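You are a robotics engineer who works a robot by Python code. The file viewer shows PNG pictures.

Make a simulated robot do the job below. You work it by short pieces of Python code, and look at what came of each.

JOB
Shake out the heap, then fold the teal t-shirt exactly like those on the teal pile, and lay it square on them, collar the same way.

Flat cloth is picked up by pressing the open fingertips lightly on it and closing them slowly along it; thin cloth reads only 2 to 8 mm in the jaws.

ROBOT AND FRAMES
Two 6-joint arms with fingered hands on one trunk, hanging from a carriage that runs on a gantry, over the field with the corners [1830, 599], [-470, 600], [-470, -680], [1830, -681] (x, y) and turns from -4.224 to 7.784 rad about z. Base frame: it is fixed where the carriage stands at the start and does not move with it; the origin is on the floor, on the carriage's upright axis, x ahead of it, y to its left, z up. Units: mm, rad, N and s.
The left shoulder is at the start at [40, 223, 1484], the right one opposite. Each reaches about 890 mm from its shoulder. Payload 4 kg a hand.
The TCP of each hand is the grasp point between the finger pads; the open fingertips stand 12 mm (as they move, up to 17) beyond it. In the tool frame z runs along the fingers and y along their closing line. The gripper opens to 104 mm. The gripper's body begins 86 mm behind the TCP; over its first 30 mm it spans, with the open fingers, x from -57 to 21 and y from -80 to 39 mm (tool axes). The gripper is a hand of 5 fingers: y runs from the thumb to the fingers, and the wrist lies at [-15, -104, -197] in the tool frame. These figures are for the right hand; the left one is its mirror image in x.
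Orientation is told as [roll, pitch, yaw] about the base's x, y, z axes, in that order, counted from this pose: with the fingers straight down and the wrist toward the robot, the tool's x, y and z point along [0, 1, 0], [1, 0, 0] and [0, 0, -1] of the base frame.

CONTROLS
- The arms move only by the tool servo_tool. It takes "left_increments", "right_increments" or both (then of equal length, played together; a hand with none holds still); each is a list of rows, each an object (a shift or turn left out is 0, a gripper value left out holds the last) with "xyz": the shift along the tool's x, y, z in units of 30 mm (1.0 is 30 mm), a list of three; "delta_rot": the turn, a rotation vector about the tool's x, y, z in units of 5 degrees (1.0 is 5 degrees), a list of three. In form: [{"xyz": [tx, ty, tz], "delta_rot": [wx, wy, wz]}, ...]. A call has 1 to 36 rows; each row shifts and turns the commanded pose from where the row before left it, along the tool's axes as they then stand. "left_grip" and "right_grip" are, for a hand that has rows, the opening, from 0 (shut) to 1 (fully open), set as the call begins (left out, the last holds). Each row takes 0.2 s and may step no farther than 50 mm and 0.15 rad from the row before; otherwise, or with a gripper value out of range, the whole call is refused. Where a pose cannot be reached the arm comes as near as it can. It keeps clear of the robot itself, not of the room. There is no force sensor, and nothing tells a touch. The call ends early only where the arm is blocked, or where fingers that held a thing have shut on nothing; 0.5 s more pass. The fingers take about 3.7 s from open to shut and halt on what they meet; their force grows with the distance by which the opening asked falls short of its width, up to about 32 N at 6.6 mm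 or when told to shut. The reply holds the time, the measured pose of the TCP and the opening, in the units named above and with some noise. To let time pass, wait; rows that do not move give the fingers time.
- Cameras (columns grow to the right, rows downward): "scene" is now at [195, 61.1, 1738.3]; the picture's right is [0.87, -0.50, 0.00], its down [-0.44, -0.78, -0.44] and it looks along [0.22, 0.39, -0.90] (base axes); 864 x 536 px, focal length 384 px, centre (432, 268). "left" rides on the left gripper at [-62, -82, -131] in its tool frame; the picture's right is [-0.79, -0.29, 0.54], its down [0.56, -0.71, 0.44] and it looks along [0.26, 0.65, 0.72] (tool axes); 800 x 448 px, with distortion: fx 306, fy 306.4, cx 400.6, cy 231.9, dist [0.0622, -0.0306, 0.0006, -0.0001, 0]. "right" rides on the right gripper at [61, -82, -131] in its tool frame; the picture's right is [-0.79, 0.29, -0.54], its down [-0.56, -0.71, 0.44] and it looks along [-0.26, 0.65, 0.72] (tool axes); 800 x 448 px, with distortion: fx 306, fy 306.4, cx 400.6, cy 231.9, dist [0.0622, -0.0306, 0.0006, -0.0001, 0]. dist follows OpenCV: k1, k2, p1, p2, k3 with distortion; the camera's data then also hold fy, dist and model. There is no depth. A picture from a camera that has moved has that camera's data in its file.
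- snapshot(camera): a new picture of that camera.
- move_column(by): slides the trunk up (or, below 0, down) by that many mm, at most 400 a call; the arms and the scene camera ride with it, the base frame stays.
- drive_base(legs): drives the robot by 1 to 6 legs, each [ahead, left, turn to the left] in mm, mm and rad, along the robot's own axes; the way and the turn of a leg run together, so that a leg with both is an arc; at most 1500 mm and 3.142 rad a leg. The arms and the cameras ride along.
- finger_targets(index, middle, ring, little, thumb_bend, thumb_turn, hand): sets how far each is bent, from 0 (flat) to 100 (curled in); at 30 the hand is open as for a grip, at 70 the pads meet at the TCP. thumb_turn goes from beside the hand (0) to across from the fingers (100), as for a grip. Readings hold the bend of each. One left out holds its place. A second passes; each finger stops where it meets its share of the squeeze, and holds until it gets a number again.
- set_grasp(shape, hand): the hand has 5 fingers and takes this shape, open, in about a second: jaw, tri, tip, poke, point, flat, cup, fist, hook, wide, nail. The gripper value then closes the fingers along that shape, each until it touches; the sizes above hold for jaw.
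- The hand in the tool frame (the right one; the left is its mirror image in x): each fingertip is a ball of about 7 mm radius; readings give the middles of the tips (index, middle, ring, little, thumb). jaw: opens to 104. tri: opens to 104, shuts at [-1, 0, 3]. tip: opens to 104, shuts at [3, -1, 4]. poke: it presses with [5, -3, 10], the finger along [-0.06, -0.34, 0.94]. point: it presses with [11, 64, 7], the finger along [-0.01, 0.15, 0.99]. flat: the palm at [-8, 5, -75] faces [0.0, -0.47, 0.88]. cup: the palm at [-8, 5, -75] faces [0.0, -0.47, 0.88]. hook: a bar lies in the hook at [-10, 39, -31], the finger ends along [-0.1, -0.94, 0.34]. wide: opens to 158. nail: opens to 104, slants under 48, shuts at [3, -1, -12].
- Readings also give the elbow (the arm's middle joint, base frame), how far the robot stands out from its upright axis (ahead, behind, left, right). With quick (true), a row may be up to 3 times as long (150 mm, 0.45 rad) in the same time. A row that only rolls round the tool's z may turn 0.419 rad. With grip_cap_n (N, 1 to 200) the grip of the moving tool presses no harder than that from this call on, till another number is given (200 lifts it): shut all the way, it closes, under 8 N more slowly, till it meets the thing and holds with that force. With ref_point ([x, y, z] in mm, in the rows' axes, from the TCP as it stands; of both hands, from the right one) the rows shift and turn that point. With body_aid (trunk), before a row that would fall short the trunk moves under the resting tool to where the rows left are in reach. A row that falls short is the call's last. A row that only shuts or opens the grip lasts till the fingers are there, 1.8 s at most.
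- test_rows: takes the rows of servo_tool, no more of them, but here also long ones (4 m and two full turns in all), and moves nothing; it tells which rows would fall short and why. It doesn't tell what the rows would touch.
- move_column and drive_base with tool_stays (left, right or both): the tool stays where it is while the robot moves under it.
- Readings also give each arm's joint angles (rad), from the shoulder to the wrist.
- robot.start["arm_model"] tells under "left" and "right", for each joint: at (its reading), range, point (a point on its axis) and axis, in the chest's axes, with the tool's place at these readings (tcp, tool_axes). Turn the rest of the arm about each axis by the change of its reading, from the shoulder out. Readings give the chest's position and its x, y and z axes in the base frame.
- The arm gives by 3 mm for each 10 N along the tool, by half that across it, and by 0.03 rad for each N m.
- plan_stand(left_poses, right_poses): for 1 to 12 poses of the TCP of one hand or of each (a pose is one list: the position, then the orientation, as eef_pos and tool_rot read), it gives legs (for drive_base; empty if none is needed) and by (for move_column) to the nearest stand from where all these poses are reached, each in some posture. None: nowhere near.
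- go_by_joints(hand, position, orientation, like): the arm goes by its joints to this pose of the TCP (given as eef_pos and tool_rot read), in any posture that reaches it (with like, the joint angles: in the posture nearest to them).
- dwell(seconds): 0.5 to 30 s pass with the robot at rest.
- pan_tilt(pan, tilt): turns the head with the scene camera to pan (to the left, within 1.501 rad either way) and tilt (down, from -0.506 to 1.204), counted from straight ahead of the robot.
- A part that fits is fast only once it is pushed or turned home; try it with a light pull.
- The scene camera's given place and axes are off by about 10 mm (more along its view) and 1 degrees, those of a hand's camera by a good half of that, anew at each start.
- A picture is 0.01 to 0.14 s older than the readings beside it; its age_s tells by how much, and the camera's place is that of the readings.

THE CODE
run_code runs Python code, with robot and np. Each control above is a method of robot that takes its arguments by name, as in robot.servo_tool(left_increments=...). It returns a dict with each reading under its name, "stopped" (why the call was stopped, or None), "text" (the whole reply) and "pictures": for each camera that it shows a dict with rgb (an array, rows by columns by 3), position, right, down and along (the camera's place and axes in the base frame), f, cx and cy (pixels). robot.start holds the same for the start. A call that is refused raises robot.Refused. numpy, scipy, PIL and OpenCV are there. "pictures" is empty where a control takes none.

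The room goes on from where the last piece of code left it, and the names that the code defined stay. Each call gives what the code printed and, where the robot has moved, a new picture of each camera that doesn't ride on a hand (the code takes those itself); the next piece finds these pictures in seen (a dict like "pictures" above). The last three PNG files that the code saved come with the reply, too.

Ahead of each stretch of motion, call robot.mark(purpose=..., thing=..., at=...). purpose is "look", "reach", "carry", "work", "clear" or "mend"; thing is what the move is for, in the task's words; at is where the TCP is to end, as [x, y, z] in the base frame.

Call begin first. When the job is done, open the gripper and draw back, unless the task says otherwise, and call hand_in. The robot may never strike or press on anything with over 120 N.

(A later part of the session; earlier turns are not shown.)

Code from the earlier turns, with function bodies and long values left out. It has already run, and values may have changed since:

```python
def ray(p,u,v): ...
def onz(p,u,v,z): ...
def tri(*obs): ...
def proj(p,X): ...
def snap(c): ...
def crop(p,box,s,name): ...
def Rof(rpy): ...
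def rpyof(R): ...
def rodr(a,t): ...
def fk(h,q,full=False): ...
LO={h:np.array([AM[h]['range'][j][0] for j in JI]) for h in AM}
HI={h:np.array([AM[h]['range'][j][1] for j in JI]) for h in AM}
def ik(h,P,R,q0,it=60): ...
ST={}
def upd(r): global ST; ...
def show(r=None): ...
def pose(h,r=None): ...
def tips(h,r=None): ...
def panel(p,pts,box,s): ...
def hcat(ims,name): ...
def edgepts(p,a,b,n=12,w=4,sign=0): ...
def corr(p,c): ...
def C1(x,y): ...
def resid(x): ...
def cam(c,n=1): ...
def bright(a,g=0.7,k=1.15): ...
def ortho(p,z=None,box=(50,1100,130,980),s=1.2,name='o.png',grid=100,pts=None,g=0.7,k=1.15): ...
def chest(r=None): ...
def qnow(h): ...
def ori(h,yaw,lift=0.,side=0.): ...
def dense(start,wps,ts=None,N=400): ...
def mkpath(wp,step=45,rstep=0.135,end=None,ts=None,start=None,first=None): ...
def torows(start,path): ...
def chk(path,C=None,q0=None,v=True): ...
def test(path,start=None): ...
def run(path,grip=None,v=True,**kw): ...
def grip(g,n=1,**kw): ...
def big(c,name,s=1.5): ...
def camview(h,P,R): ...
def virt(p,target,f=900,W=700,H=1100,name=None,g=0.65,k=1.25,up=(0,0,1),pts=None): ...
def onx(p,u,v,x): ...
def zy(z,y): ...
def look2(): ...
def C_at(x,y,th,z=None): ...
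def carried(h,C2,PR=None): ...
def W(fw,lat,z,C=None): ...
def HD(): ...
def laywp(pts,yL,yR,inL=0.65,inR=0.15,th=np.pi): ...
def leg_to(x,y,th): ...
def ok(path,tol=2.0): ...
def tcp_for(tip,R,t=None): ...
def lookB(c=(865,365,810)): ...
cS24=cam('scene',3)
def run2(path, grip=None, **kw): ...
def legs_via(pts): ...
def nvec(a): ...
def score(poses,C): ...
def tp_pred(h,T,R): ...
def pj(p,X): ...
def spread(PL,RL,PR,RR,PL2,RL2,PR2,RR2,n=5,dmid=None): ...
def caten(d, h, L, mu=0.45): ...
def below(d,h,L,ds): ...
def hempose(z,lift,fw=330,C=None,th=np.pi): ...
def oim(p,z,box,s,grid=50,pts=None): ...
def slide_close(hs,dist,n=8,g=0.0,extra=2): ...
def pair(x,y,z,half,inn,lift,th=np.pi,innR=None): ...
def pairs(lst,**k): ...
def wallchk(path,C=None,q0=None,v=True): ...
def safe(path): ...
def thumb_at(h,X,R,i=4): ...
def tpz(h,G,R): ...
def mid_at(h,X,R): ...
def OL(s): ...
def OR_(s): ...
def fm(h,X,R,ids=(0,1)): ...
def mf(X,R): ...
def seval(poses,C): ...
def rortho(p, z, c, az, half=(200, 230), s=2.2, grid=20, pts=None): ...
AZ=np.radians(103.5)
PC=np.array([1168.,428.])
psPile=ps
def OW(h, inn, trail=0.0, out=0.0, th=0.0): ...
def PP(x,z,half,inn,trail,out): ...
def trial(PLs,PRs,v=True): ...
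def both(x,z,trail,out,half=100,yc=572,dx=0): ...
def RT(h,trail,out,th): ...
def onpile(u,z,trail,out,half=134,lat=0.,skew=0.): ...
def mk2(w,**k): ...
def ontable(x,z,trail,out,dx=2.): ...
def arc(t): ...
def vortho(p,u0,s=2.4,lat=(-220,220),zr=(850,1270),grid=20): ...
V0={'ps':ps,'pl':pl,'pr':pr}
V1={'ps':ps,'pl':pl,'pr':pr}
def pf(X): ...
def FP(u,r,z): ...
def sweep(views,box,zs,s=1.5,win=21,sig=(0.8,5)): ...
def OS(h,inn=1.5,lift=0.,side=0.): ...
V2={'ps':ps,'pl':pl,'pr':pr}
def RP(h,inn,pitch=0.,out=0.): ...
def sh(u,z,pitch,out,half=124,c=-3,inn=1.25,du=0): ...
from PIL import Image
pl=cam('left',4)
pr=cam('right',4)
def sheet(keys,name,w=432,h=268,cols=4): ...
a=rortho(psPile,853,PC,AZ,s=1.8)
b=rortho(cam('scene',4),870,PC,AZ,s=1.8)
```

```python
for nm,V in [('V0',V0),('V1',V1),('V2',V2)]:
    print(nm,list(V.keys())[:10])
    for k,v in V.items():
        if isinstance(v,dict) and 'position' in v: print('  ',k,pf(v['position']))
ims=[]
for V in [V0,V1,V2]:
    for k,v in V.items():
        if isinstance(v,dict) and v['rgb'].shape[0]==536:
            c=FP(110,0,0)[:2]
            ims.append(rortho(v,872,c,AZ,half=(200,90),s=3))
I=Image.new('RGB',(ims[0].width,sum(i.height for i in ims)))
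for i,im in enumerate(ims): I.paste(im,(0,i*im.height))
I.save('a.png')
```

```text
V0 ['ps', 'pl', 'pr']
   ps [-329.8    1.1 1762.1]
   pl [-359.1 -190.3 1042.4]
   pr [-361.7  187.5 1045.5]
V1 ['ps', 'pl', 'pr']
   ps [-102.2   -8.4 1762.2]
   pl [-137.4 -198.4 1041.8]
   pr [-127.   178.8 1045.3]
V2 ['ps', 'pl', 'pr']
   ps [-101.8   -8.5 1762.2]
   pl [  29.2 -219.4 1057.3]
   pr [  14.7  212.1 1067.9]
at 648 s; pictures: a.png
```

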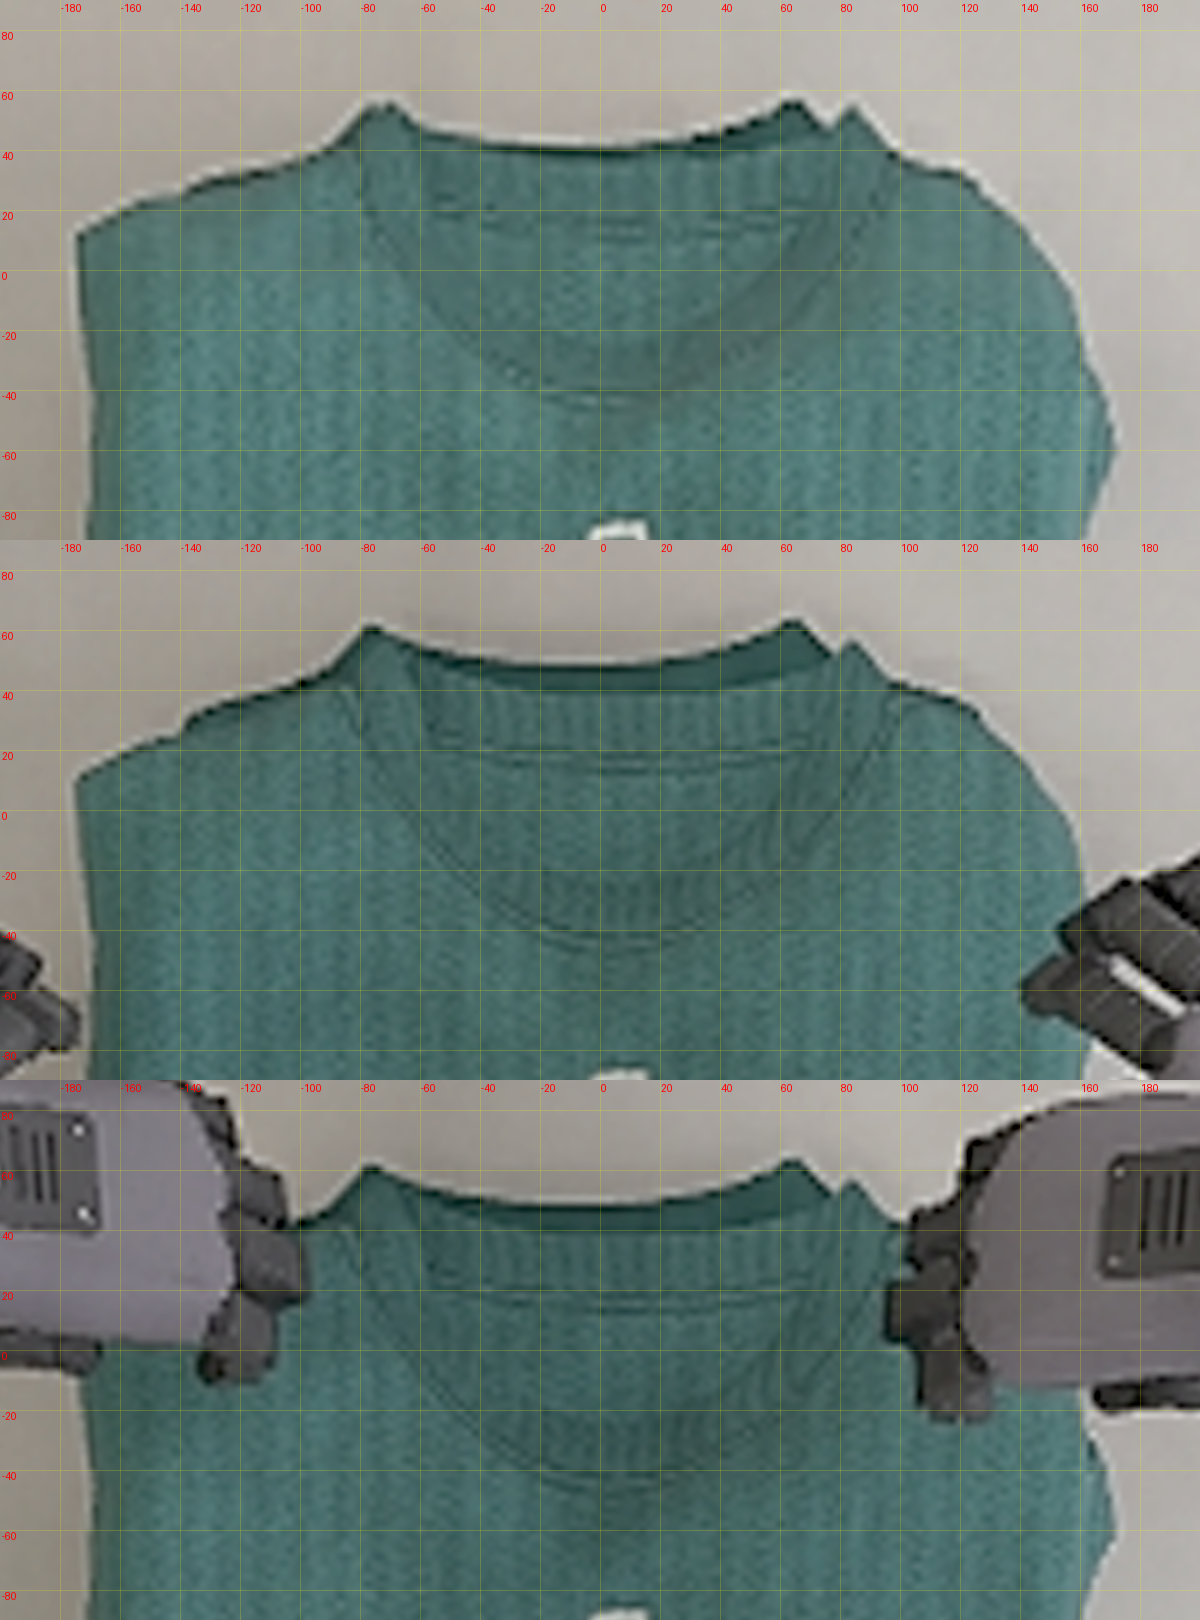

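```python
def plan_I(inn0=0.15,out0=0.2,pit=-0.5):
    return [sh(135,866,-0.1,out0,122,6.5,inn0), sh(113,866,-0.1,out0,122,6.5,inn0), sh(40,980,0,0.2,122,3,0.5), sh(-80,1100,0,0.2,122,0,1.0), sh(-170,1160,0,0.25,120,-3,1.4),
            sh(-20,1120,pit*0.6,0.1,90,-3,1.5), sh(80,1010,pit,0.1,70,-3,1.5), sh(110,930,pit,0.1,75,-3,1.5), sh(125,885,pit,0.1,122,-3,1.2), sh(125,880,pit,0.2,122,-3,0.5)]
w=plan_I()
poses={'left':[a for a,b in w],'right':[b for a,b in w]}
for ub in [-305,-380,-450,-520,-580]:
    for zb in [1400,1490,1560,1620]:
        B=FP(ub,-3,0); m,ey,wy,qs=seval(poses,C_at(B[0],B[1],AZ,zb))
        Q=np.array(qs['left']); print(ub,zb,round(m,3),round(ey),round(wy),'q1',Q[:,1].min(),'q2',Q[:,2].min(),Q[:,2].max(),'q4',np.abs(Q[:,4]).min(),np.abs(Q[:,4]).max(),'q0',Q[:,0].min())
```

```text
-305 1400 -2.218 357 674 q1 -0.4 q2 1.38 2.51 q4 1.16 2.01 q0 -0.72
-305 1490 -3.962 534 716 q1 -0.28 q2 1.45 2.51 q4 0.6 1.76 q0 -1.15
-305 1560 -15.222 463 673 q1 -0.24 q2 0.03 2.51 q4 0.64 2.01 q0 -0.85
-305 1620 -0.52 431 646 q1 -0.21 q2 0.34 2.51 q4 0.37 2.01 q0 -0.81
-380 1400 -3.228 461 688 q1 -0.31 q2 0.92 2.51 q4 0.81 2.01 q0 -0.41
-380 1490 -1.079 386 660 q1 -0.23 q2 0.55 2.51 q4 0.83 2.01 q0 -0.5
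-380 1560 -0.583 408 643 q1 -0.18 q2 0.1 2.51 q4 0.54 2.01 q0 -0.53
-380 1620 -0.89 364 623 q1 -0.16 q2 0.28 2.41 q4 0.22 1.96 q0 -0.55
-450 1400 -0.995 367 653 q1 -0.24 q2 0.37 2.51 q4 1.04 2.01 q0 -0.0
-450 1490 -0.658 368 642 q1 -0.19 q2 0.09 2.51 q4 0.7 2.01 q0 -0.19
-450 1560 -1.024 337 610 q1 -0.15 q2 0.3 2.44 q4 0.35 2.01 q0 -0.28
-450 1620 -1.269 340 583 q1 -0.14 q2 0.27 2.27 q4 0.28 1.89 q0 -0.32
-520 1400 -0.768 312 614 q1 -0.19 q2 0.43 2.51 q4 0.87 2.01 q0 0.21
-520 1490 -1.016 307 587 q1 -0.15 q2 0.18 2.39 q4 0.48 2.01 q0 0.02
-520 1560 -1.48 307 558 q1 -0.14 q2 0.1 2.25 q4 0.4 1.92 q0 -0.07
-520 1620 -1.785 262 538 q1 -0.13 q2 0.33 2.09 q4 0.32 1.77 q0 -0.11
-580 1400 -15.339 240 520 q1 -0.16 q2 0.08 2.31 q4 0.64 2.01 q0 0.35
-580 1490 -1.517 239 539 q1 -0.14 q2 0.33 2.2 q4 0.52 1.94 q0 0.18
-580 1560 -1.743 243 520 q1 -0.13 q2 0.26 2.06 q4 0.42 1.82 q0 0.1
-580 1620 -2.188 248 518 q1 -0.12 q2 0.06 1.91 q4 0.35 1.71 q0 0.06
at 648 s; pictures: none, as the robot has not moved
```

```python
def feas(w,ubs,zbs):
    for zb in zbs:
        for ub in ubs:
            B=FP(ub,-3,0); C=C_at(B[0],B[1],AZ,zb); row=[]
            for a,b in w:
                m,ey,wy,qs=seval({'left':[a]},C); q=qs['left'][0]
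                row.append('%5.2f'%m if m>-1 else '  xx ')
            print(zb,ub,' '.join(row))
w=plan_I(0.15,0.25,-0.4)
feas(w,[-250,-305,-360,-420,-480,-540],[1400,1490,1560])
```

```text
1400 -250 -0.23 -0.25 -0.31   xx    xx    xx  -0.93 -0.19  0.04 -0.08
1400 -305 -0.18 -0.20 -0.04   xx    xx    xx  -0.70 -0.05  0.05 -0.05
1400 -360 -0.13 -0.15 -0.22 -0.69   xx    xx  -0.44 -0.02  0.06 -0.02
1400 -420 -0.09 -0.11 -0.15 -0.20   xx    xx  -0.10  0.00  0.07  0.01
1400 -480 -0.06 -0.07 -0.09 -0.01 -0.45 -0.85 -0.01 -0.29 -0.29  0.03
1400 -540 -0.03 -0.04 -0.05  0.03  0.01 -0.53 -0.26 -0.62 -0.76 -0.30
1490 -250 -0.13 -0.14 -0.20   xx    xx    xx  -0.20 -0.04  0.06 -0.03
1490 -305 -0.10 -0.12 -0.16 -0.60   xx    xx  -0.03 -0.02  0.07 -0.01
1490 -360 -0.08 -0.09 -0.12 -0.11   xx  -0.86 -0.04  0.00  0.08  0.01
1490 -420 -0.05 -0.06 -0.08 -0.01 -0.62 -0.62 -0.02 -0.22 -0.31  0.03
1490 -480 -0.02 -0.03 -0.05  0.02 -0.02 -0.36 -0.12 -0.65 -0.71 -0.30
1490 -540 -0.45 -0.28 -0.02  0.04  0.04 -0.05 -0.49   xx    xx  -0.73
1560 -250 -0.08 -0.09 -0.11 -0.06   xx  -0.52 -0.08 -0.02  0.07  0.00
1560 -305 -0.06 -0.07 -0.09 -0.02 -0.87 -0.44 -0.05  0.00  0.04  0.02
1560 -360 -0.04 -0.05 -0.07 -0.00 -0.46 -0.30 -0.02 -0.19 -0.33  0.03
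1560 -420 -0.04 -0.03 -0.04  0.02 -0.01 -0.12  0.00 -0.59 -0.68 -0.30
1560 -480 -0.49 -0.34 -0.02  0.04  0.06 -0.02 -0.38 -0.99   xx  -0.71
1560 -540 -0.91 -0.76  0.00  0.06  0.09  0.01 -0.82   xx    xx    xx
at 648 s; pictures: none, as the robot has not moved
```

```python
def q_at(h,P,R,ub,zb,rb=-3):
    B=FP(ub,rb,0); m,ey,wy,qs=seval({h:[(P,R)]},C_at(B[0],B[1],AZ,zb)); return round(m,2),qs[h][0]
for ub,zb in [(-305,1491),(-390,1491),(-350,1550)]:
    print('stand',ub,zb)
    for inn in [0,0.2,0.4,0.6]:
        print(' grip inn',inn,[ (out,q_at('left',FP(120,-117,866),RP('left',inn,-0.1,out),ub,zb)[1][1]) for out in [0.2,0.35,0.5,0.65]])
    for (u,z) in [(-30,1120),(-70,1140),(20,1080)]:
        print(' peak',u,z,[ (pit,out,q_at('left',FP(u,-120,z),RP('left',1.3,pit,out),ub,zb)[0]) for pit in [0,-0.3] for out in [0.1,0.4,0.7]])
```

```text
stand -305 1491
 grip inn 0 [(0.2, -0.29), (0.35, -0.22), (0.5, -0.14), (0.65, -0.07)]
 grip inn 0.2 [(0.2, -0.24), (0.35, -0.16), (0.5, -0.08), (0.65, -0.01)]
 grip inn 0.4 [(0.2, -0.18), (0.35, -0.1), (0.5, -0.02), (0.65, 0.05)]
 grip inn 0.6 [(0.2, -0.13), (0.35, -0.05), (0.5, 0.03), (0.65, 0.09)]
 peak -30 1120 [(0, 0.1, -0.27), (0, 0.4, -0.01), (0, 0.7, 0.08), (-0.3, 0.1, -0.75), (-0.3, 0.4, 0.05), (-0.3, 0.7, 0.11)]
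 peak -70 1140 [(0, 0.1, -0.59), (0, 0.4, -0.51), (0, 0.7, 0.01), (-0.3, 0.1, -0.86), (-0.3, 0.4, -0.08), (-0.3, 0.7, 0.04)]
 peak 20 1080 [(0, 0.1, -0.07), (0, 0.4, 0.11), (0, 0.7, 0.19), (-0.3, 0.1, -0.36), (-0.3, 0.4, 0.14), (-0.3, 0.7, 0.22)]
stand -390 1491
 grip inn 0 [(0.2, -0.24), (0.35, -0.18), (0.5, -0.12), (0.65, -0.05)]
 grip inn 0.2 [(0.2, -0.2), (0.35, -0.13), (0.5, -0.07), (0.65, -0.0)]
 grip inn 0.4 [(0.2, -0.15), (0.35, -0.08), (0.5, -0.02), (0.65, 0.04)]
 grip inn 0.6 [(0.2, -0.1), (0.35, -0.04), (0.5, 0.03), (0.65, 0.08)]
 peak -30 1120 [(0, 0.1, -0.13), (0, 0.4, 0.11), (0, 0.7, 0.18), (-0.3, 0.1, -0.57), (-0.3, 0.4, 0.11), (-0.3, 0.7, 0.22)]
 peak -70 1140 [(0, 0.1, -0.42), (0, 0.4, 0.03), (0, 0.7, 0.1), (-0.3, 0.1, -0.79), (-0.3, 0.4, 0.09), (-0.3, 0.7, 0.14)]
 peak 20 1080 [(0, 0.1, -0.01), (0, 0.4, 0.19), (0, 0.7, 0.3), (-0.3, 0.1, -0.15), (-0.3, 0.4, 0.11), (-0.3, 0.7, 0.24)]
stand -350 1550
 grip inn 0 [(0.2, -0.22), (0.35, -0.17), (0.5, -0.1), (0.65, -0.04)]
 grip inn 0.2 [(0.2, -0.18), (0.35, -0.12), (0.5, -0.05), (0.65, 0.01)]
 grip inn 0.4 [(0.2, -0.14), (0.35, -0.07), (0.5, -0.0), (0.65, 0.06)]
 grip inn 0.6 [(0.2, -0.09), (0.35, -0.02), (0.5, 0.04), (0.65, 0.09)]
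 peak -30 1120 [(0, 0.1, -0.06), (0, 0.4, 0.13), (0, 0.7, 0.22), (-0.3, 0.1, -0.22), (-0.3, 0.4, 0.15), (-0.3, 0.7, 0.25)]
 peak -70 1140 [(0, 0.1, -0.11), (0, 0.4, 0.05), (0, 0.7, 0.14), (-0.3, 0.1, -0.44), (-0.3, 0.4, 0.1), (-0.3, 0.7, 0.17)]
 peak 20 1080 [(0, 0.1, -0.01), (0, 0.4, 0.24), (0, 0.7, 0.31), (-0.3, 0.1, 0.02), (-0.3, 0.4, 0.15), (-0.3, 0.7, 0.26)]
at 648 s; pictures: none, as the robot has not moved
```

```python
RgL=RP('left',0.3,-0.12,0.35); RgR=RP('right',0.3,-0.12,0.35)
PLg=FP(141,-110,895); PRg=FP(137,121,895)
path=mkpath({'left':[(FP(125,-128,925),RP('left',0.9,-0.05,0.25)),(PLg,RgL)],'right':[(FP(118,132,928),RP('right',0.9,-0.05,0.25)),(PRg,RgR)]},step=40,end=12)
safe(path)
robot.mark(purpose='mend',thing='teal t-shirt, shoulder edges',at=[float(x) for x in PLg])
run2(path,grip={'left':0.47,'right':0.47})
for h in ['left','right']: print(h,[pf(t).tolist() for t in tips(h)])
def handviews(tl,tr,f=700,W=700,H=600,name='a.png'):
    global pl,pr
    pl=cam('left',3);pr=cam('right',3)
    hcat([virt(pl,tl,f,W,H)['im'],virt(pr,tr,f,W,H)['im']],name)
handviews(FP(135,-110,875),FP(130,120,875))
ps=cam('scene',3); rortho(ps,872,PC,AZ,s=2).save('b.png')
```

```text
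left 10 rows; worst 0.0 jump 0.13 margin 0.26 bad [] q [-0.01 -0.15  1.54  0.39 -1.02 -0.31]
right 10 rows; worst 0.0 jump 0.13 margin 0.28 bad [] q [-0.02 -0.12  1.55  0.42 -1.03 -0.32]
left elbow y max 174 wrist y max 470 tcp y max 539 q1 min -0.15
right elbow y max 257 wrist y max 575 tcp y max 589 q1 min -0.12
left at [1028.1  540.2  895.1] err [-0.   0.8  0.1] 0.007 gap 47.7 t 650.0
right at [1253.   588.9  894.7] err [-0.7 -0.6 -0.3] 0.005 gap 48.4 t 650.0
left [[169.1, -92.8, 894.0], [175.4, -108.1, 888.0], [180.1, -126.9, 884.4], [185.6, -149.8, 888.3], [110.9, -116.8, 892.0]]
right [[165.1, 102.7, 893.1], [169.8, 118.9, 886.7], [175.3, 137.5, 883.7], [180.8, 160.0, 886.6], [105.6, 127.9, 891.7]]
at 650 s; pictures: scene, a.png, b.png
```

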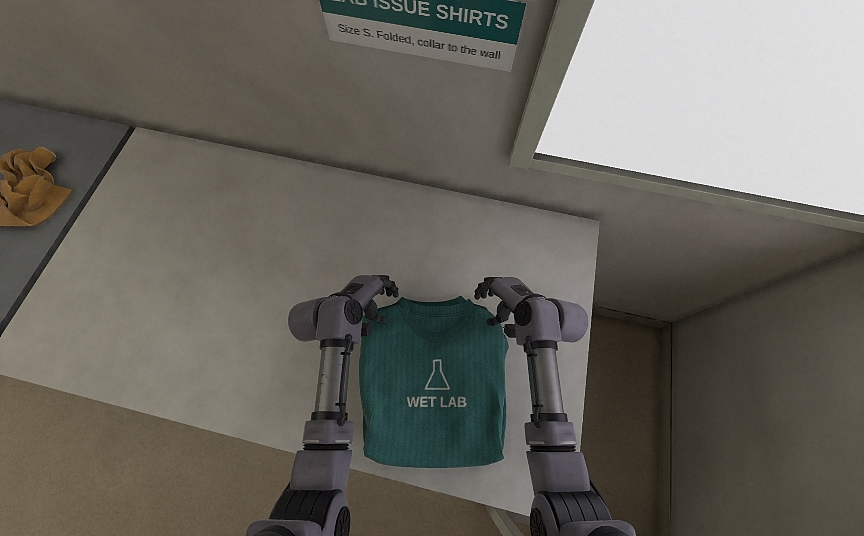

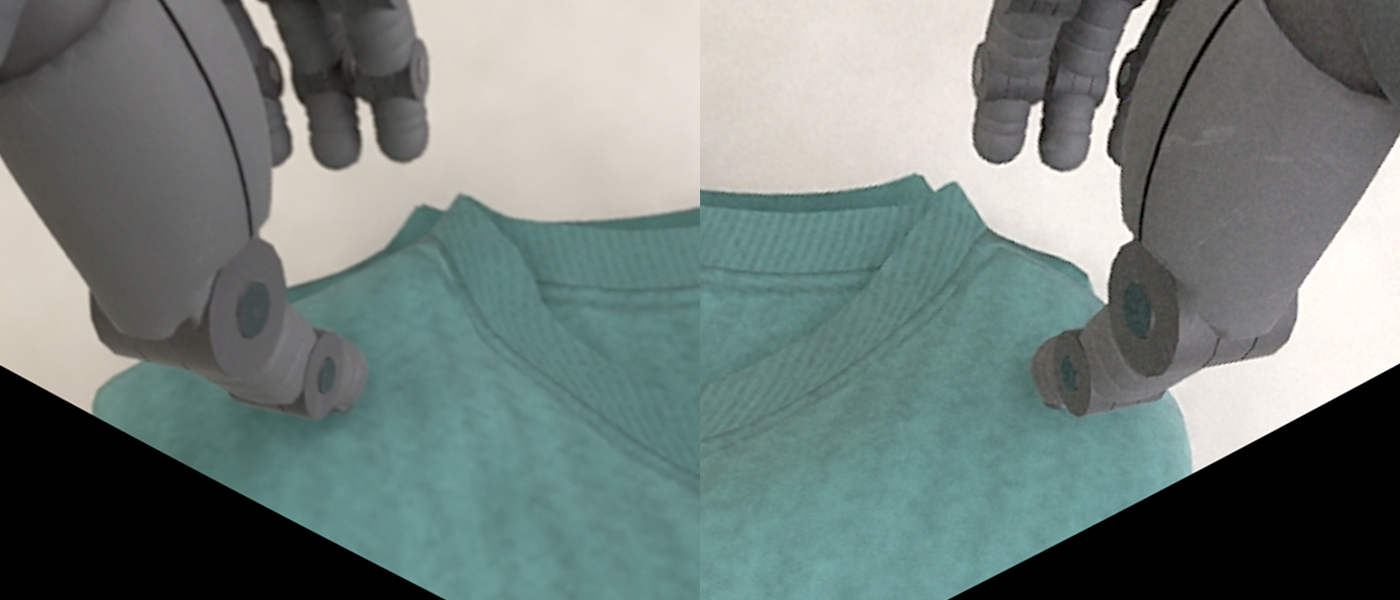

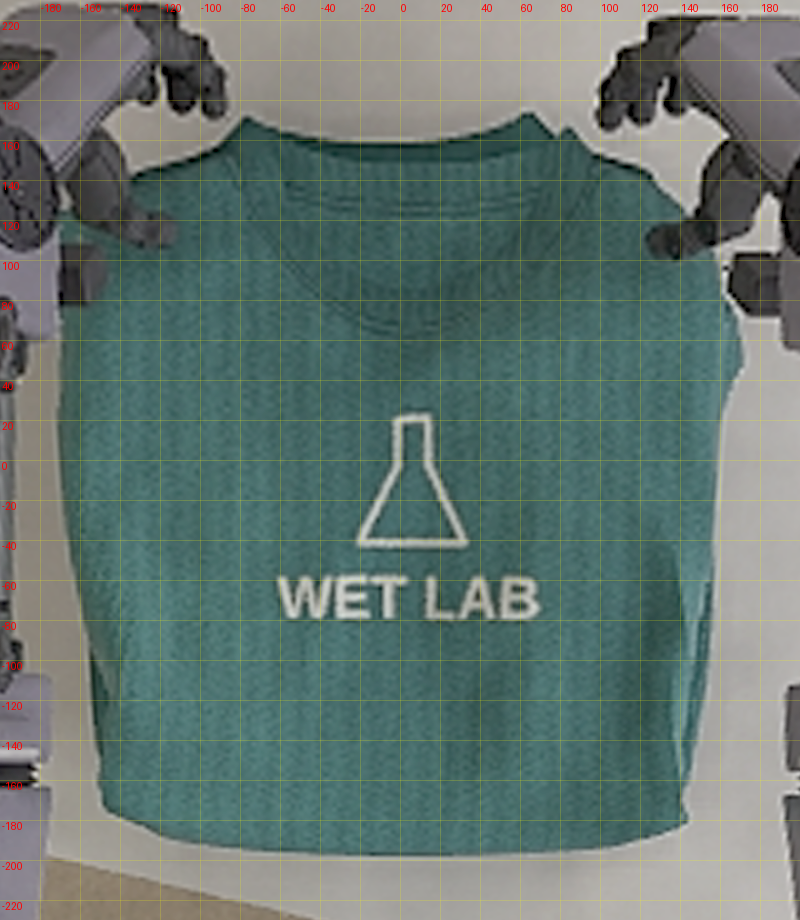

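```python
PLg=FP(141,-110,867); PRg=FP(138,120,866)
path=mkpath({'left':[(PLg,RgL)],'right':[(PRg,RgR)]},step=14,end=6)
safe(path)
robot.mark(purpose='mend',thing='teal t-shirt, shoulder edges',at=[float(x) for x in PLg])
run2(path)
handviews(FP(135,-110,865),FP(130,120,865),name='a.png')
slide_close(['left','right'],-22,n=8)
for h in ['left','right']: print(h,[pf(t).tolist() for t in tips(h)])
handviews(FP(125,-110,865),FP(120,120,865),name='b.png')
```

```text
left 3 rows; worst 0.1 jump 0.05 margin 0.26 bad [] q [ 0.01 -0.13  1.43  0.43 -0.94 -0.36]
right 3 rows; worst 0.1 jump 0.05 margin 0.28 bad [] q [ 0.01 -0.11  1.43  0.45 -0.94 -0.36]
left elbow y max 161 wrist y max 441 tcp y max 540 q1 min -0.14
right elbow y max 243 wrist y max 544 tcp y max 590 q1 min -0.12
left at [1026.4  542.   872.5] err [-1.7  2.6  5.5] 0.01 gap 49.9 t 651.0
right at [1252.5  593.5  871.2] err [0.  3.3 5.2] 0.003 gap 51.1 t 651.0
left gap 6.5 pos [1026.9, 521.3, 870.7] bend [73.0, 72.0, 71.0, 72.0, 59.0, 100.0] t 654.1 None
right gap 10.2 pos [1262.9, 573.3, 867.8] bend [71.0, 72.0, 72.0, 72.0, 57.0, 100.0] t 654.1 None
left [[116.9, -111.7, 871.6], [124.6, -124.1, 865.2], [131.2, -138.3, 861.1], [137.1, -158.8, 867.5], [108.3, -117.6, 871.9]]
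right [[117.2, 120.5, 866.6], [121.8, 134.2, 861.3], [126.2, 149.6, 858.6], [133.0, 168.7, 863.7], [92.1, 133.1, 866.7]]
at 655 s; pictures: scene, a.png, b.png
```

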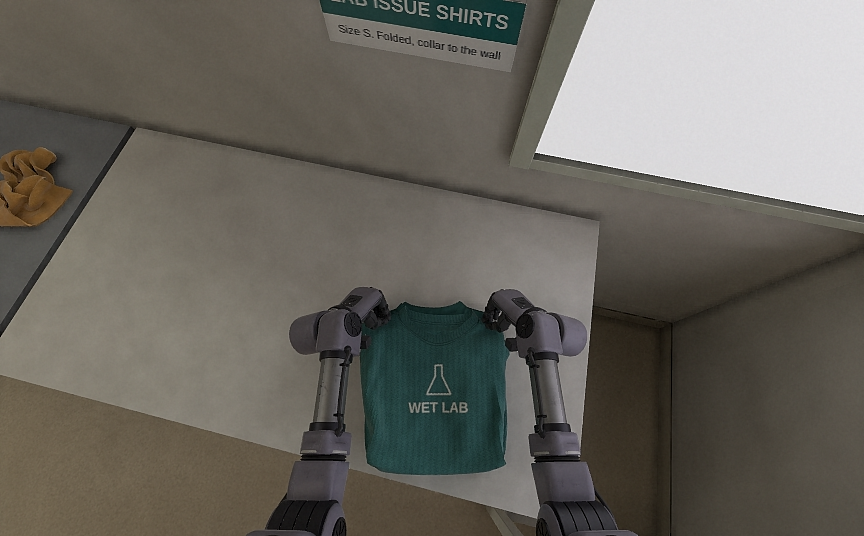

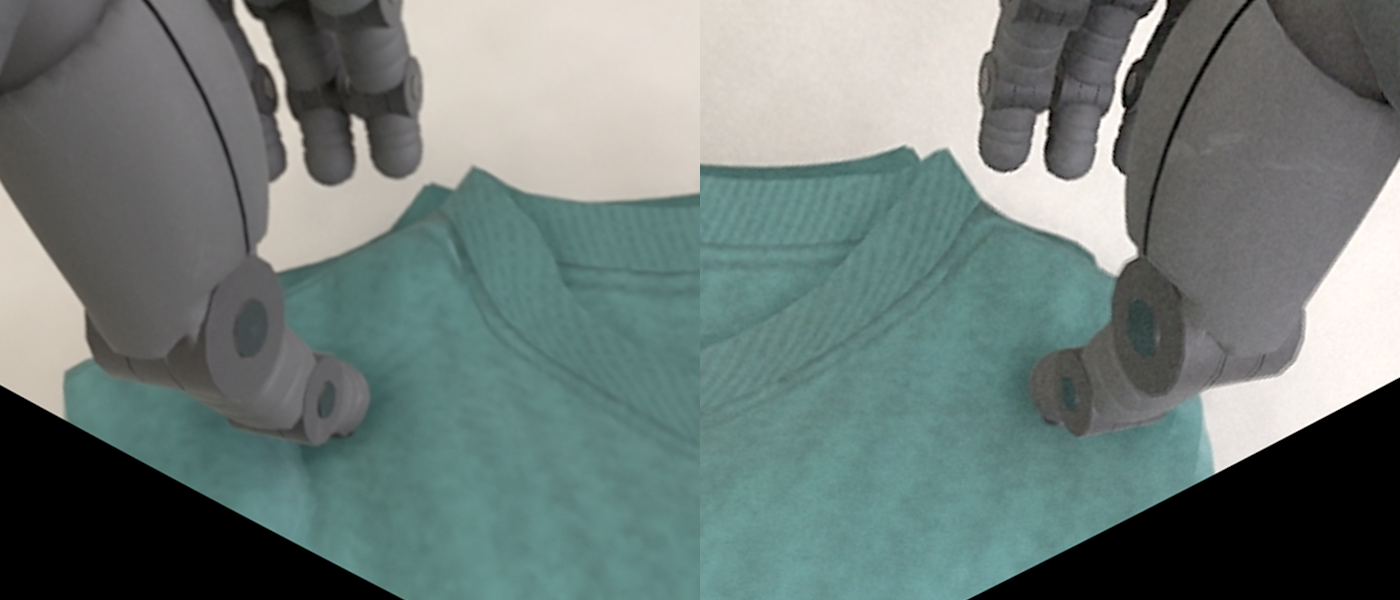

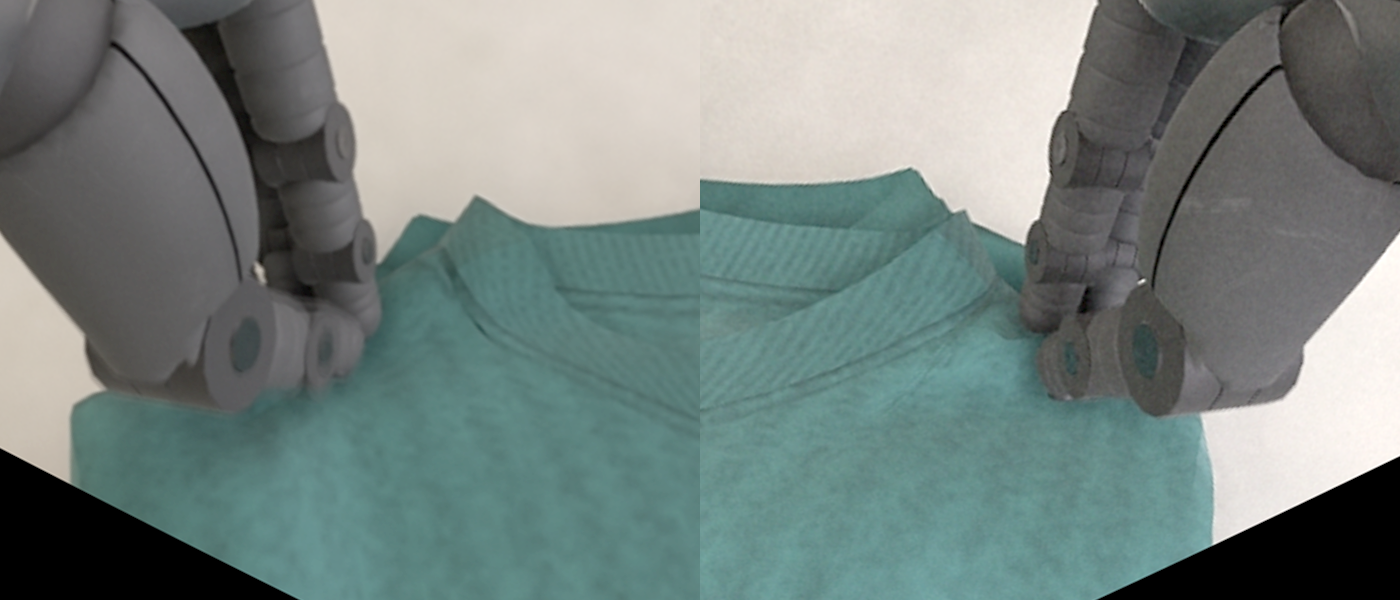

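```python
pL=pf(pose('left')[0]);pR=pf(pose('right')[0]);print(pL,pR)
path=mkpath({'left':[(FP(pL[0]-3,pL[1],pL[2]+30),RgL)],'right':[(FP(pR[0]-3,pR[1],pR[2]+32),RgR)]},step=10)
safe(path); run2(path)
handviews(FP(115,-115,890),FP(110,125,890),name='a.png')
ps=cam('scene',3); rortho(ps,872,PC,AZ,s=2).save('b.png')
```

```text
[ 123.7 -115.4  870.7] [119.1 126.2 867.8]
left 4 rows; worst 0.1 jump 0.03 margin 0.26 bad [] q [-0.07 -0.14  1.62  0.4  -1.05 -0.31]
right 4 rows; worst 0.1 jump 0.03 margin 0.29 bad [] q [-0.09 -0.12  1.64  0.42 -1.05 -0.32]
left elbow y max 139 wrist y max 422 tcp y max 521 q1 min -0.14
right elbow y max 221 wrist y max 526 tcp y max 573 q1 min -0.12
STOPPED stopped in row 4 (left hand): the held thing left the tool; the commanded pose is now the measured one
time_s: 656.0
left_eef_pos: [1028.5, 515.1, 896.6]
left_tool_rot: [-0.372, 0.017, 1.527]
left_finger_gap: 0.0
left_shape: jaw
left_bend: [71.0, 73.0, 71.0, 72.0, 66.0, 100.0]
left_fingertips: [[-4.4, 1.0, 3.0], [9.7, -5.1, 0.4], [25.7, 0.5, -0.5], [44.4, 1.7, -12.2], [0.0, -5.1, -1.2]]
left_joint angles: [-0.079, -0.14, 0.0, 1.616, 0.401, -1.037, -0.316]
left_elbow: [1060.0, 131.0, 1149.0]
right_e
left at [1028.5  515.1  896.6] err [ 0.9 -3.3 -4.1] 0.005 gap 0.0 t 656.0
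right at [1263.9  568.6  898.6] err [ 0.3 -1.8 -1.2] 0.005 gap 0.0 t 656.0
left at [1027.6  518.3  900.6] err [-0.  -0.1 -0.1] 0.005 gap 5.3 t 656.7
right at [1263.6  569.5  900. ] err [-0.  -0.9  0.2] 0.005 gap 0.0 t 656.7
at 658 s; pictures: scene, a.png, b.png
```

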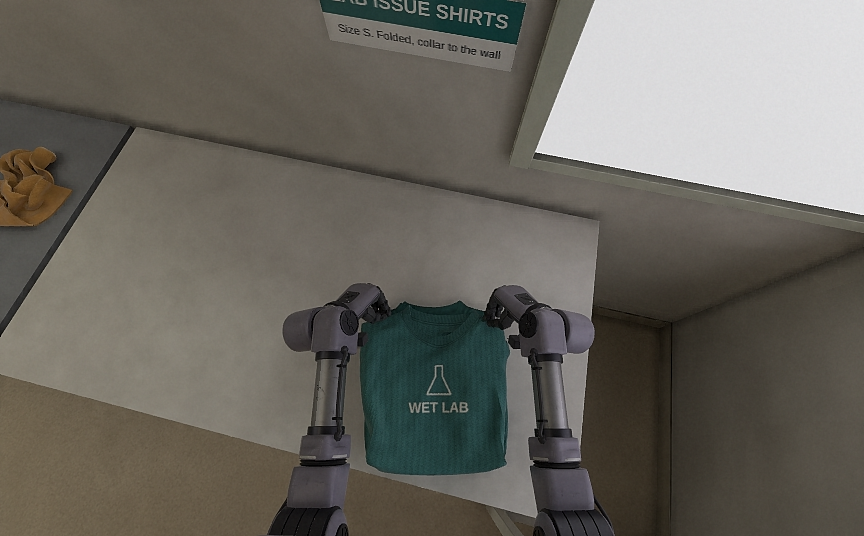

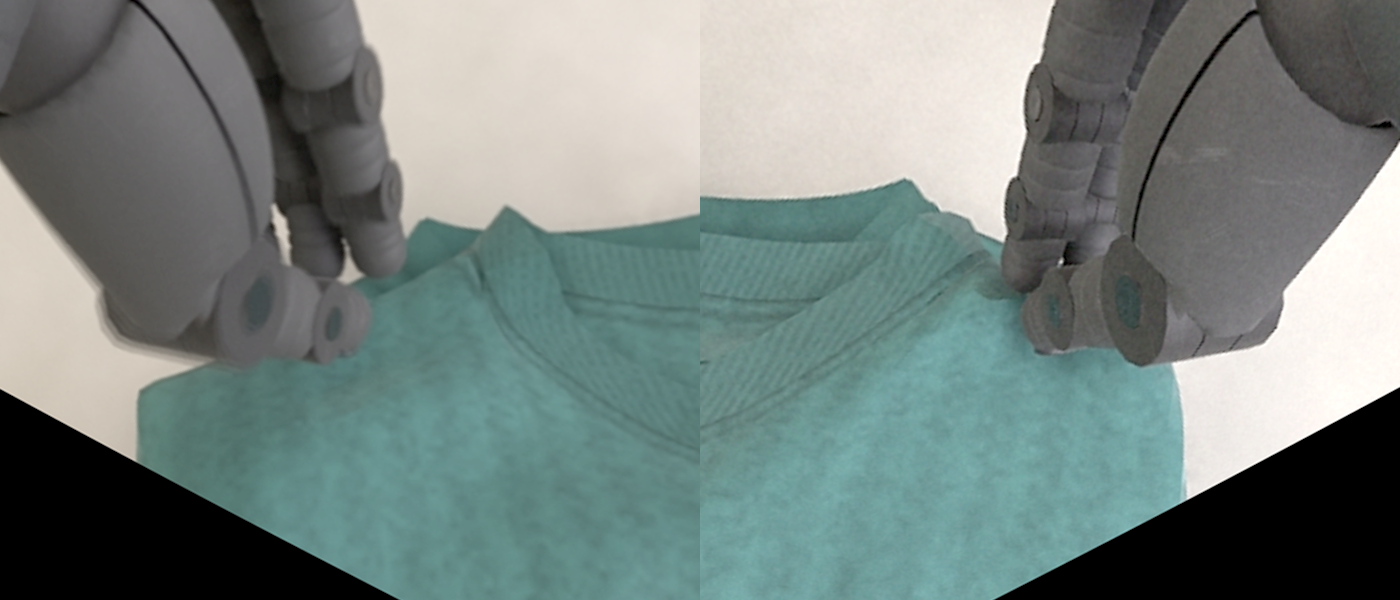

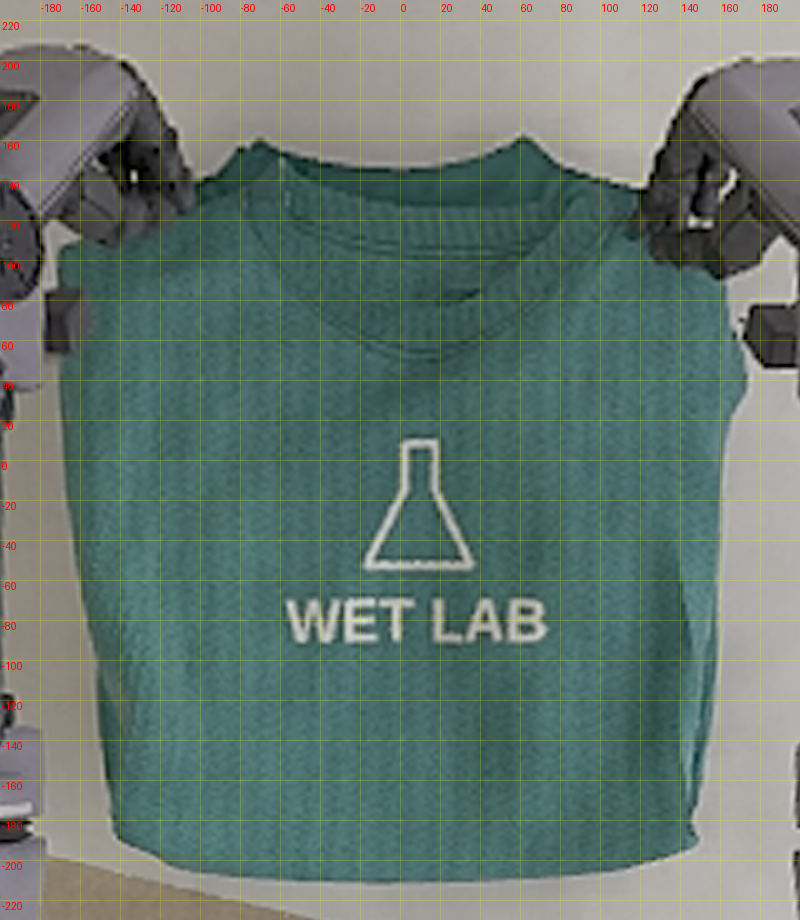

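```python
print(ST['left_finger_gap'],ST['right_finger_gap'])
r=upd(robot.dwell(seconds=0.5)); print(r['left_finger_gap'],r['right_finger_gap'],r['right_bend'])
pl=cam('left',4);pr=cam('right',4);ps=cam('scene',4)
hcat([virt(pl,FP(125,110,885),1700,800,600)['im'],virt(pr,FP(115,118,890),1300,800,600)['im']],'a.png')
hcat([virt(pl,FP(115,-115,885),1300,800,600)['im'],virt(pr,FP(120,-110,885),1700,800,600)['im']],'b.png')
```

```text
5.3 0.0
0.0 0.0 [71.0, 72.0, 72.0, 72.0, 62.0, 100.0]
at 661 s; pictures: scene, a.png, b.png
```

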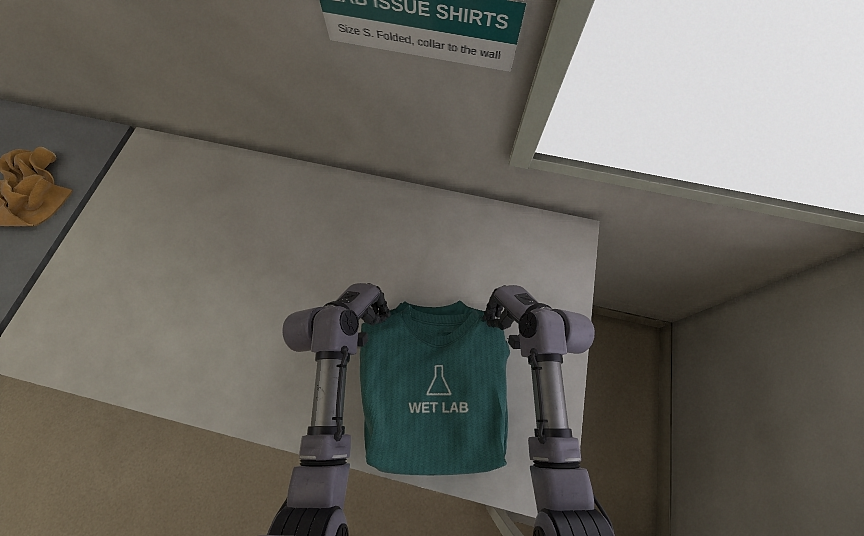

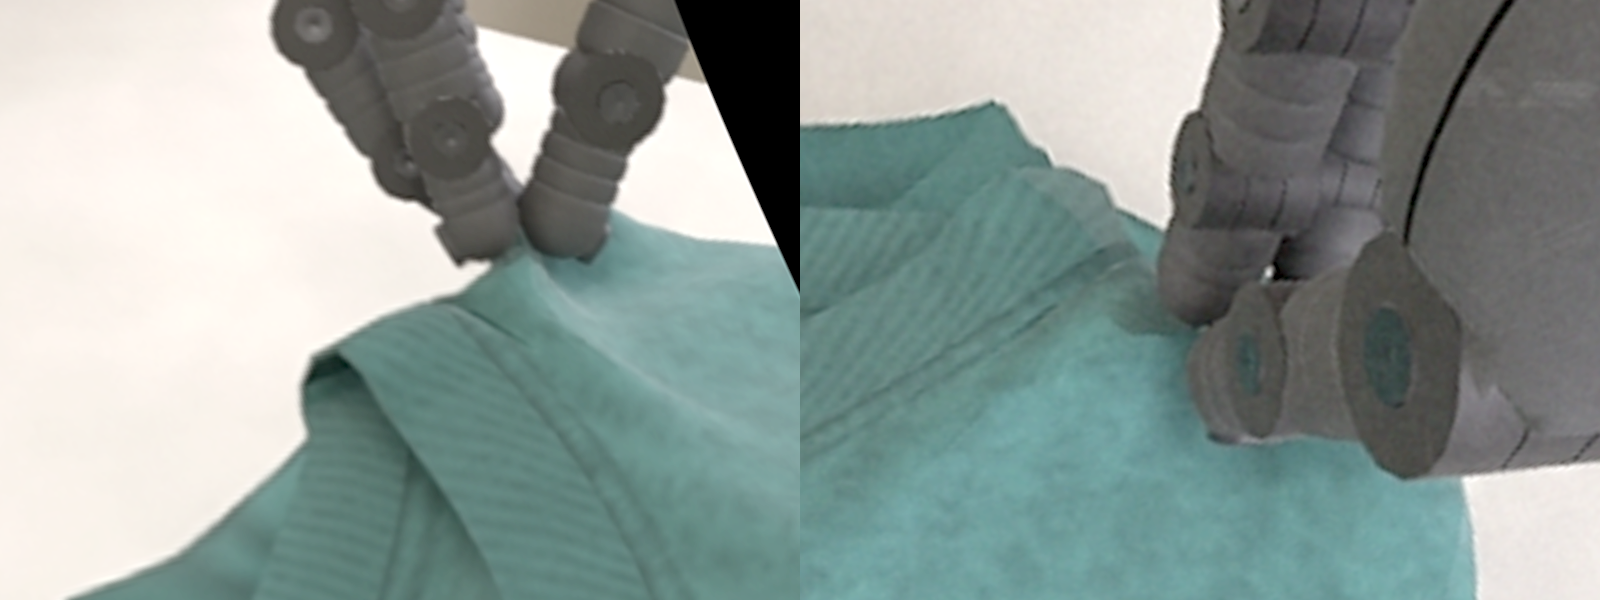

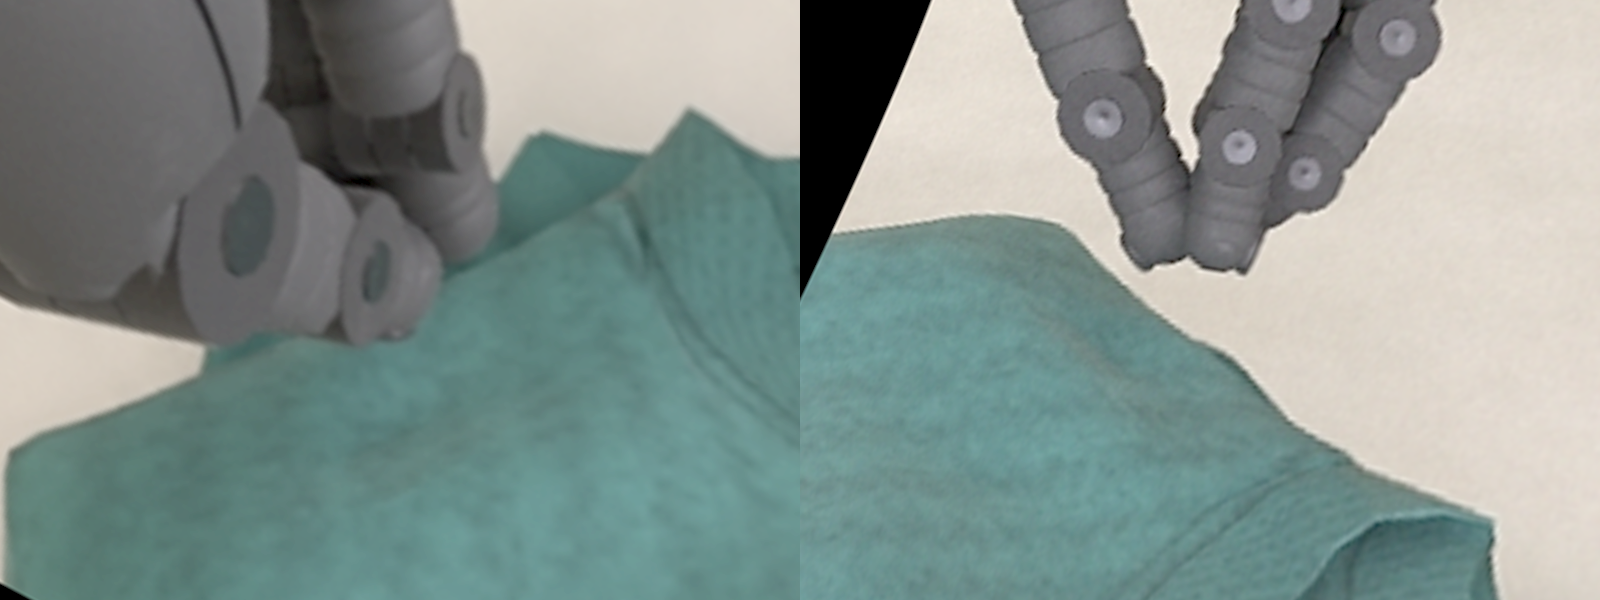

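```python
c=FP(120,-60,0)[:2]
hcat([rortho(V1['ps'],850,FP(130,0,0)[:2],AZ,half=(160,70),s=2.5),rortho(ps,850,FP(130,0,0)[:2],AZ,half=(160,70),s=2.5)],'a.png')
Z,S_,a_,b_=sweep([pl,pr,ps],(40,150,-180,-60),np.arange(845,900,1.5),s=1.5,win=15)
Z2,S2,_,_=sweep([pl,pr],(40,150,-180,-60),np.arange(845,900,1.5),s=1.5,win=15)
for ZZ,SS in [(Z,S_),(Z2,S2)]:
    print('r',a_[::15].round())
    for i in range(0,len(b_),15): print('u %4.0f'%b_[i],' '.join('%4.0f'%ZZ[i,j] if SS[i,j]>0.3 else '   .' for j in range(0,len(a_),15)))
hcat([rortho(pl,z,FP(110,-110,0)[:2],AZ,half=(80,70),s=4) for z in (858,870)],'b.png')
```

```text
r [-180. -170. -160. -150. -140. -130. -120. -110. -100.  -90.  -80.  -70.]
u  150  890    .  899  899    .    .  845    .  890  870  850  852
u  140  888    .    .    .    .    .    .    .    .    .  850    .
u  130    .    .    .    .    .    .    .    .    .    .    .  869
u  120    .    .    .  870  845    .    .    .    .    .  869  869
u  110    .  872    .  874  858  845    .  863  872  872  870  868
u  100  874  874    .    .    .    .    .  878  866  875  872  870
u   90    .    .    .  876  864  874  881  882  880  876  875  870
u   80    .    .    .    .    .  886  884  882  880  876  875  899
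u   70    .    .    .    .  876  886  884  881  878  878  878  875
u   60    .    .    .    .  899  898  894    .  881  880  880  880
u   50    .    .    .    .    .    .    .    .  870  881  881  882
r [-180. -170. -160. -150. -140. -130. -120. -110. -100.  -90.  -80.  -70.]
u  150  850    .  899  899  872  893  845  878  890  892  878  866
u  140  850  862    .    .  875  876  894    .  858  858    .  868
u  130  850  851    .  872  876  876  866    .  862  862  850  848
u  120    .    .    .  872  886    .  868    .  850    .  869  848
u  110  870  872  874  892  858  845    .    .  863  845  870  868
u  100  874  872  874  878  851  850    .    .  866  866  863  870
u   90    .    .  864    .  864  862  845  857  856  854  864  870
u   80  846    .  852  845    .  886  872  882  890  864  856  890
u   70    .    .    .  845  899    .    .  870  848  894  878  892
u   60    .    .    .    .  899  898  894    .  860  850  862  850
u   50    .    .    .    .    .  894  892  890    .  881  852  890
at 661 s; pictures: a.png, b.png
```

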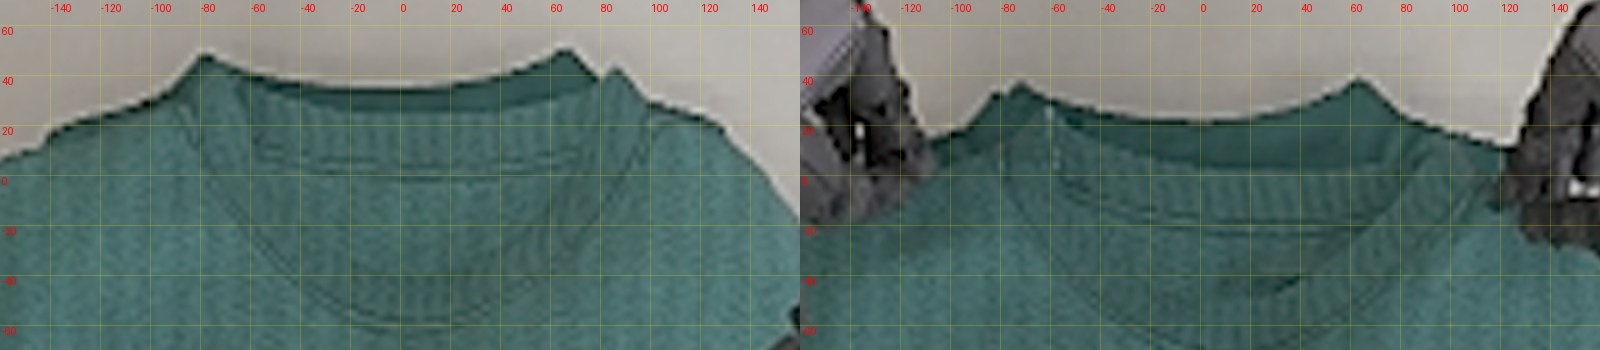

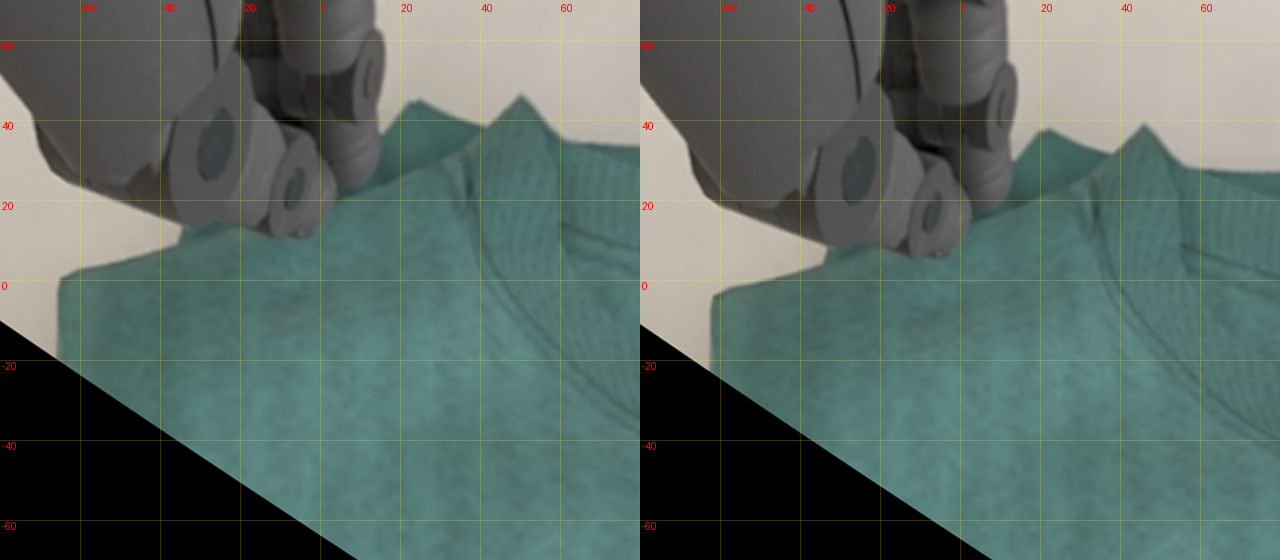

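```python
RgL=RP('left',0.5,-0.16,0.2)
PLg=FP(114,-108,893)
path=mkpath({'left':[(PLg,RgL)]},step=20)
safe(path); robot.mark(purpose='mend',thing='teal t-shirt, left shoulder edge',at=[float(x) for x in PLg])
run2(path,grip={'left':0.45})
T=np.array([pf(t) for t in tips('left')]); print(T)
dz=T[:3,2].min()-863
PLg=FP(114,-108,893-dz)
path=mkpath({'left':[(PLg,RgL)]},step=10,end=5); safe(path); run2(path)
print(np.array([pf(t) for t in tips('left')]))
pl=cam('left',3);pr=cam('right',3)
hcat([virt(pl,FP(115,-110,868),1100,800,600)['im'],virt(pr,FP(115,-110,870),1700,800,600)['im']],'a.png')
```

```text
left 2 rows; worst 0.0 jump 0.11 margin 0.22 bad [] q [-0.03 -0.18  1.58  0.33 -1.13 -0.52]
left elbow y max 149 wrist y max 437 tcp y max 516 q1 min -0.18
left at [1035.9  513.6  892.7] err [-0.5 -0.  -0.3] 0.006 gap 43.4 t 661.7
[[ 137.3  -86.5  888.3]
 [ 143.9 -102.5  885.1]
 [ 152.1 -118.3  883. ]
 [ 163.8 -139.4  890.7]
 [  84.9 -123.8  891.7]]
left 3 rows; worst 0.2 jump 0.03 margin 0.22 bad [] q [-0.02 -0.17  1.51  0.35 -1.07 -0.54]
left elbow y max 153 wrist y max 437 tcp y max 514 q1 min -0.18
left at [1036.   514.3  875.3] err [-0.4  0.7  2.3] 0.006 gap 47.1 t 662.8
[[ 136.9  -86.4  872. ]
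 [ 144.6 -102.2  867.7]
 [ 154.7 -118.7  867.6]
 [ 166.  -139.   872.8]
 [  85.2 -123.   874.3]]
at 664 s; pictures: scene, a.png
```

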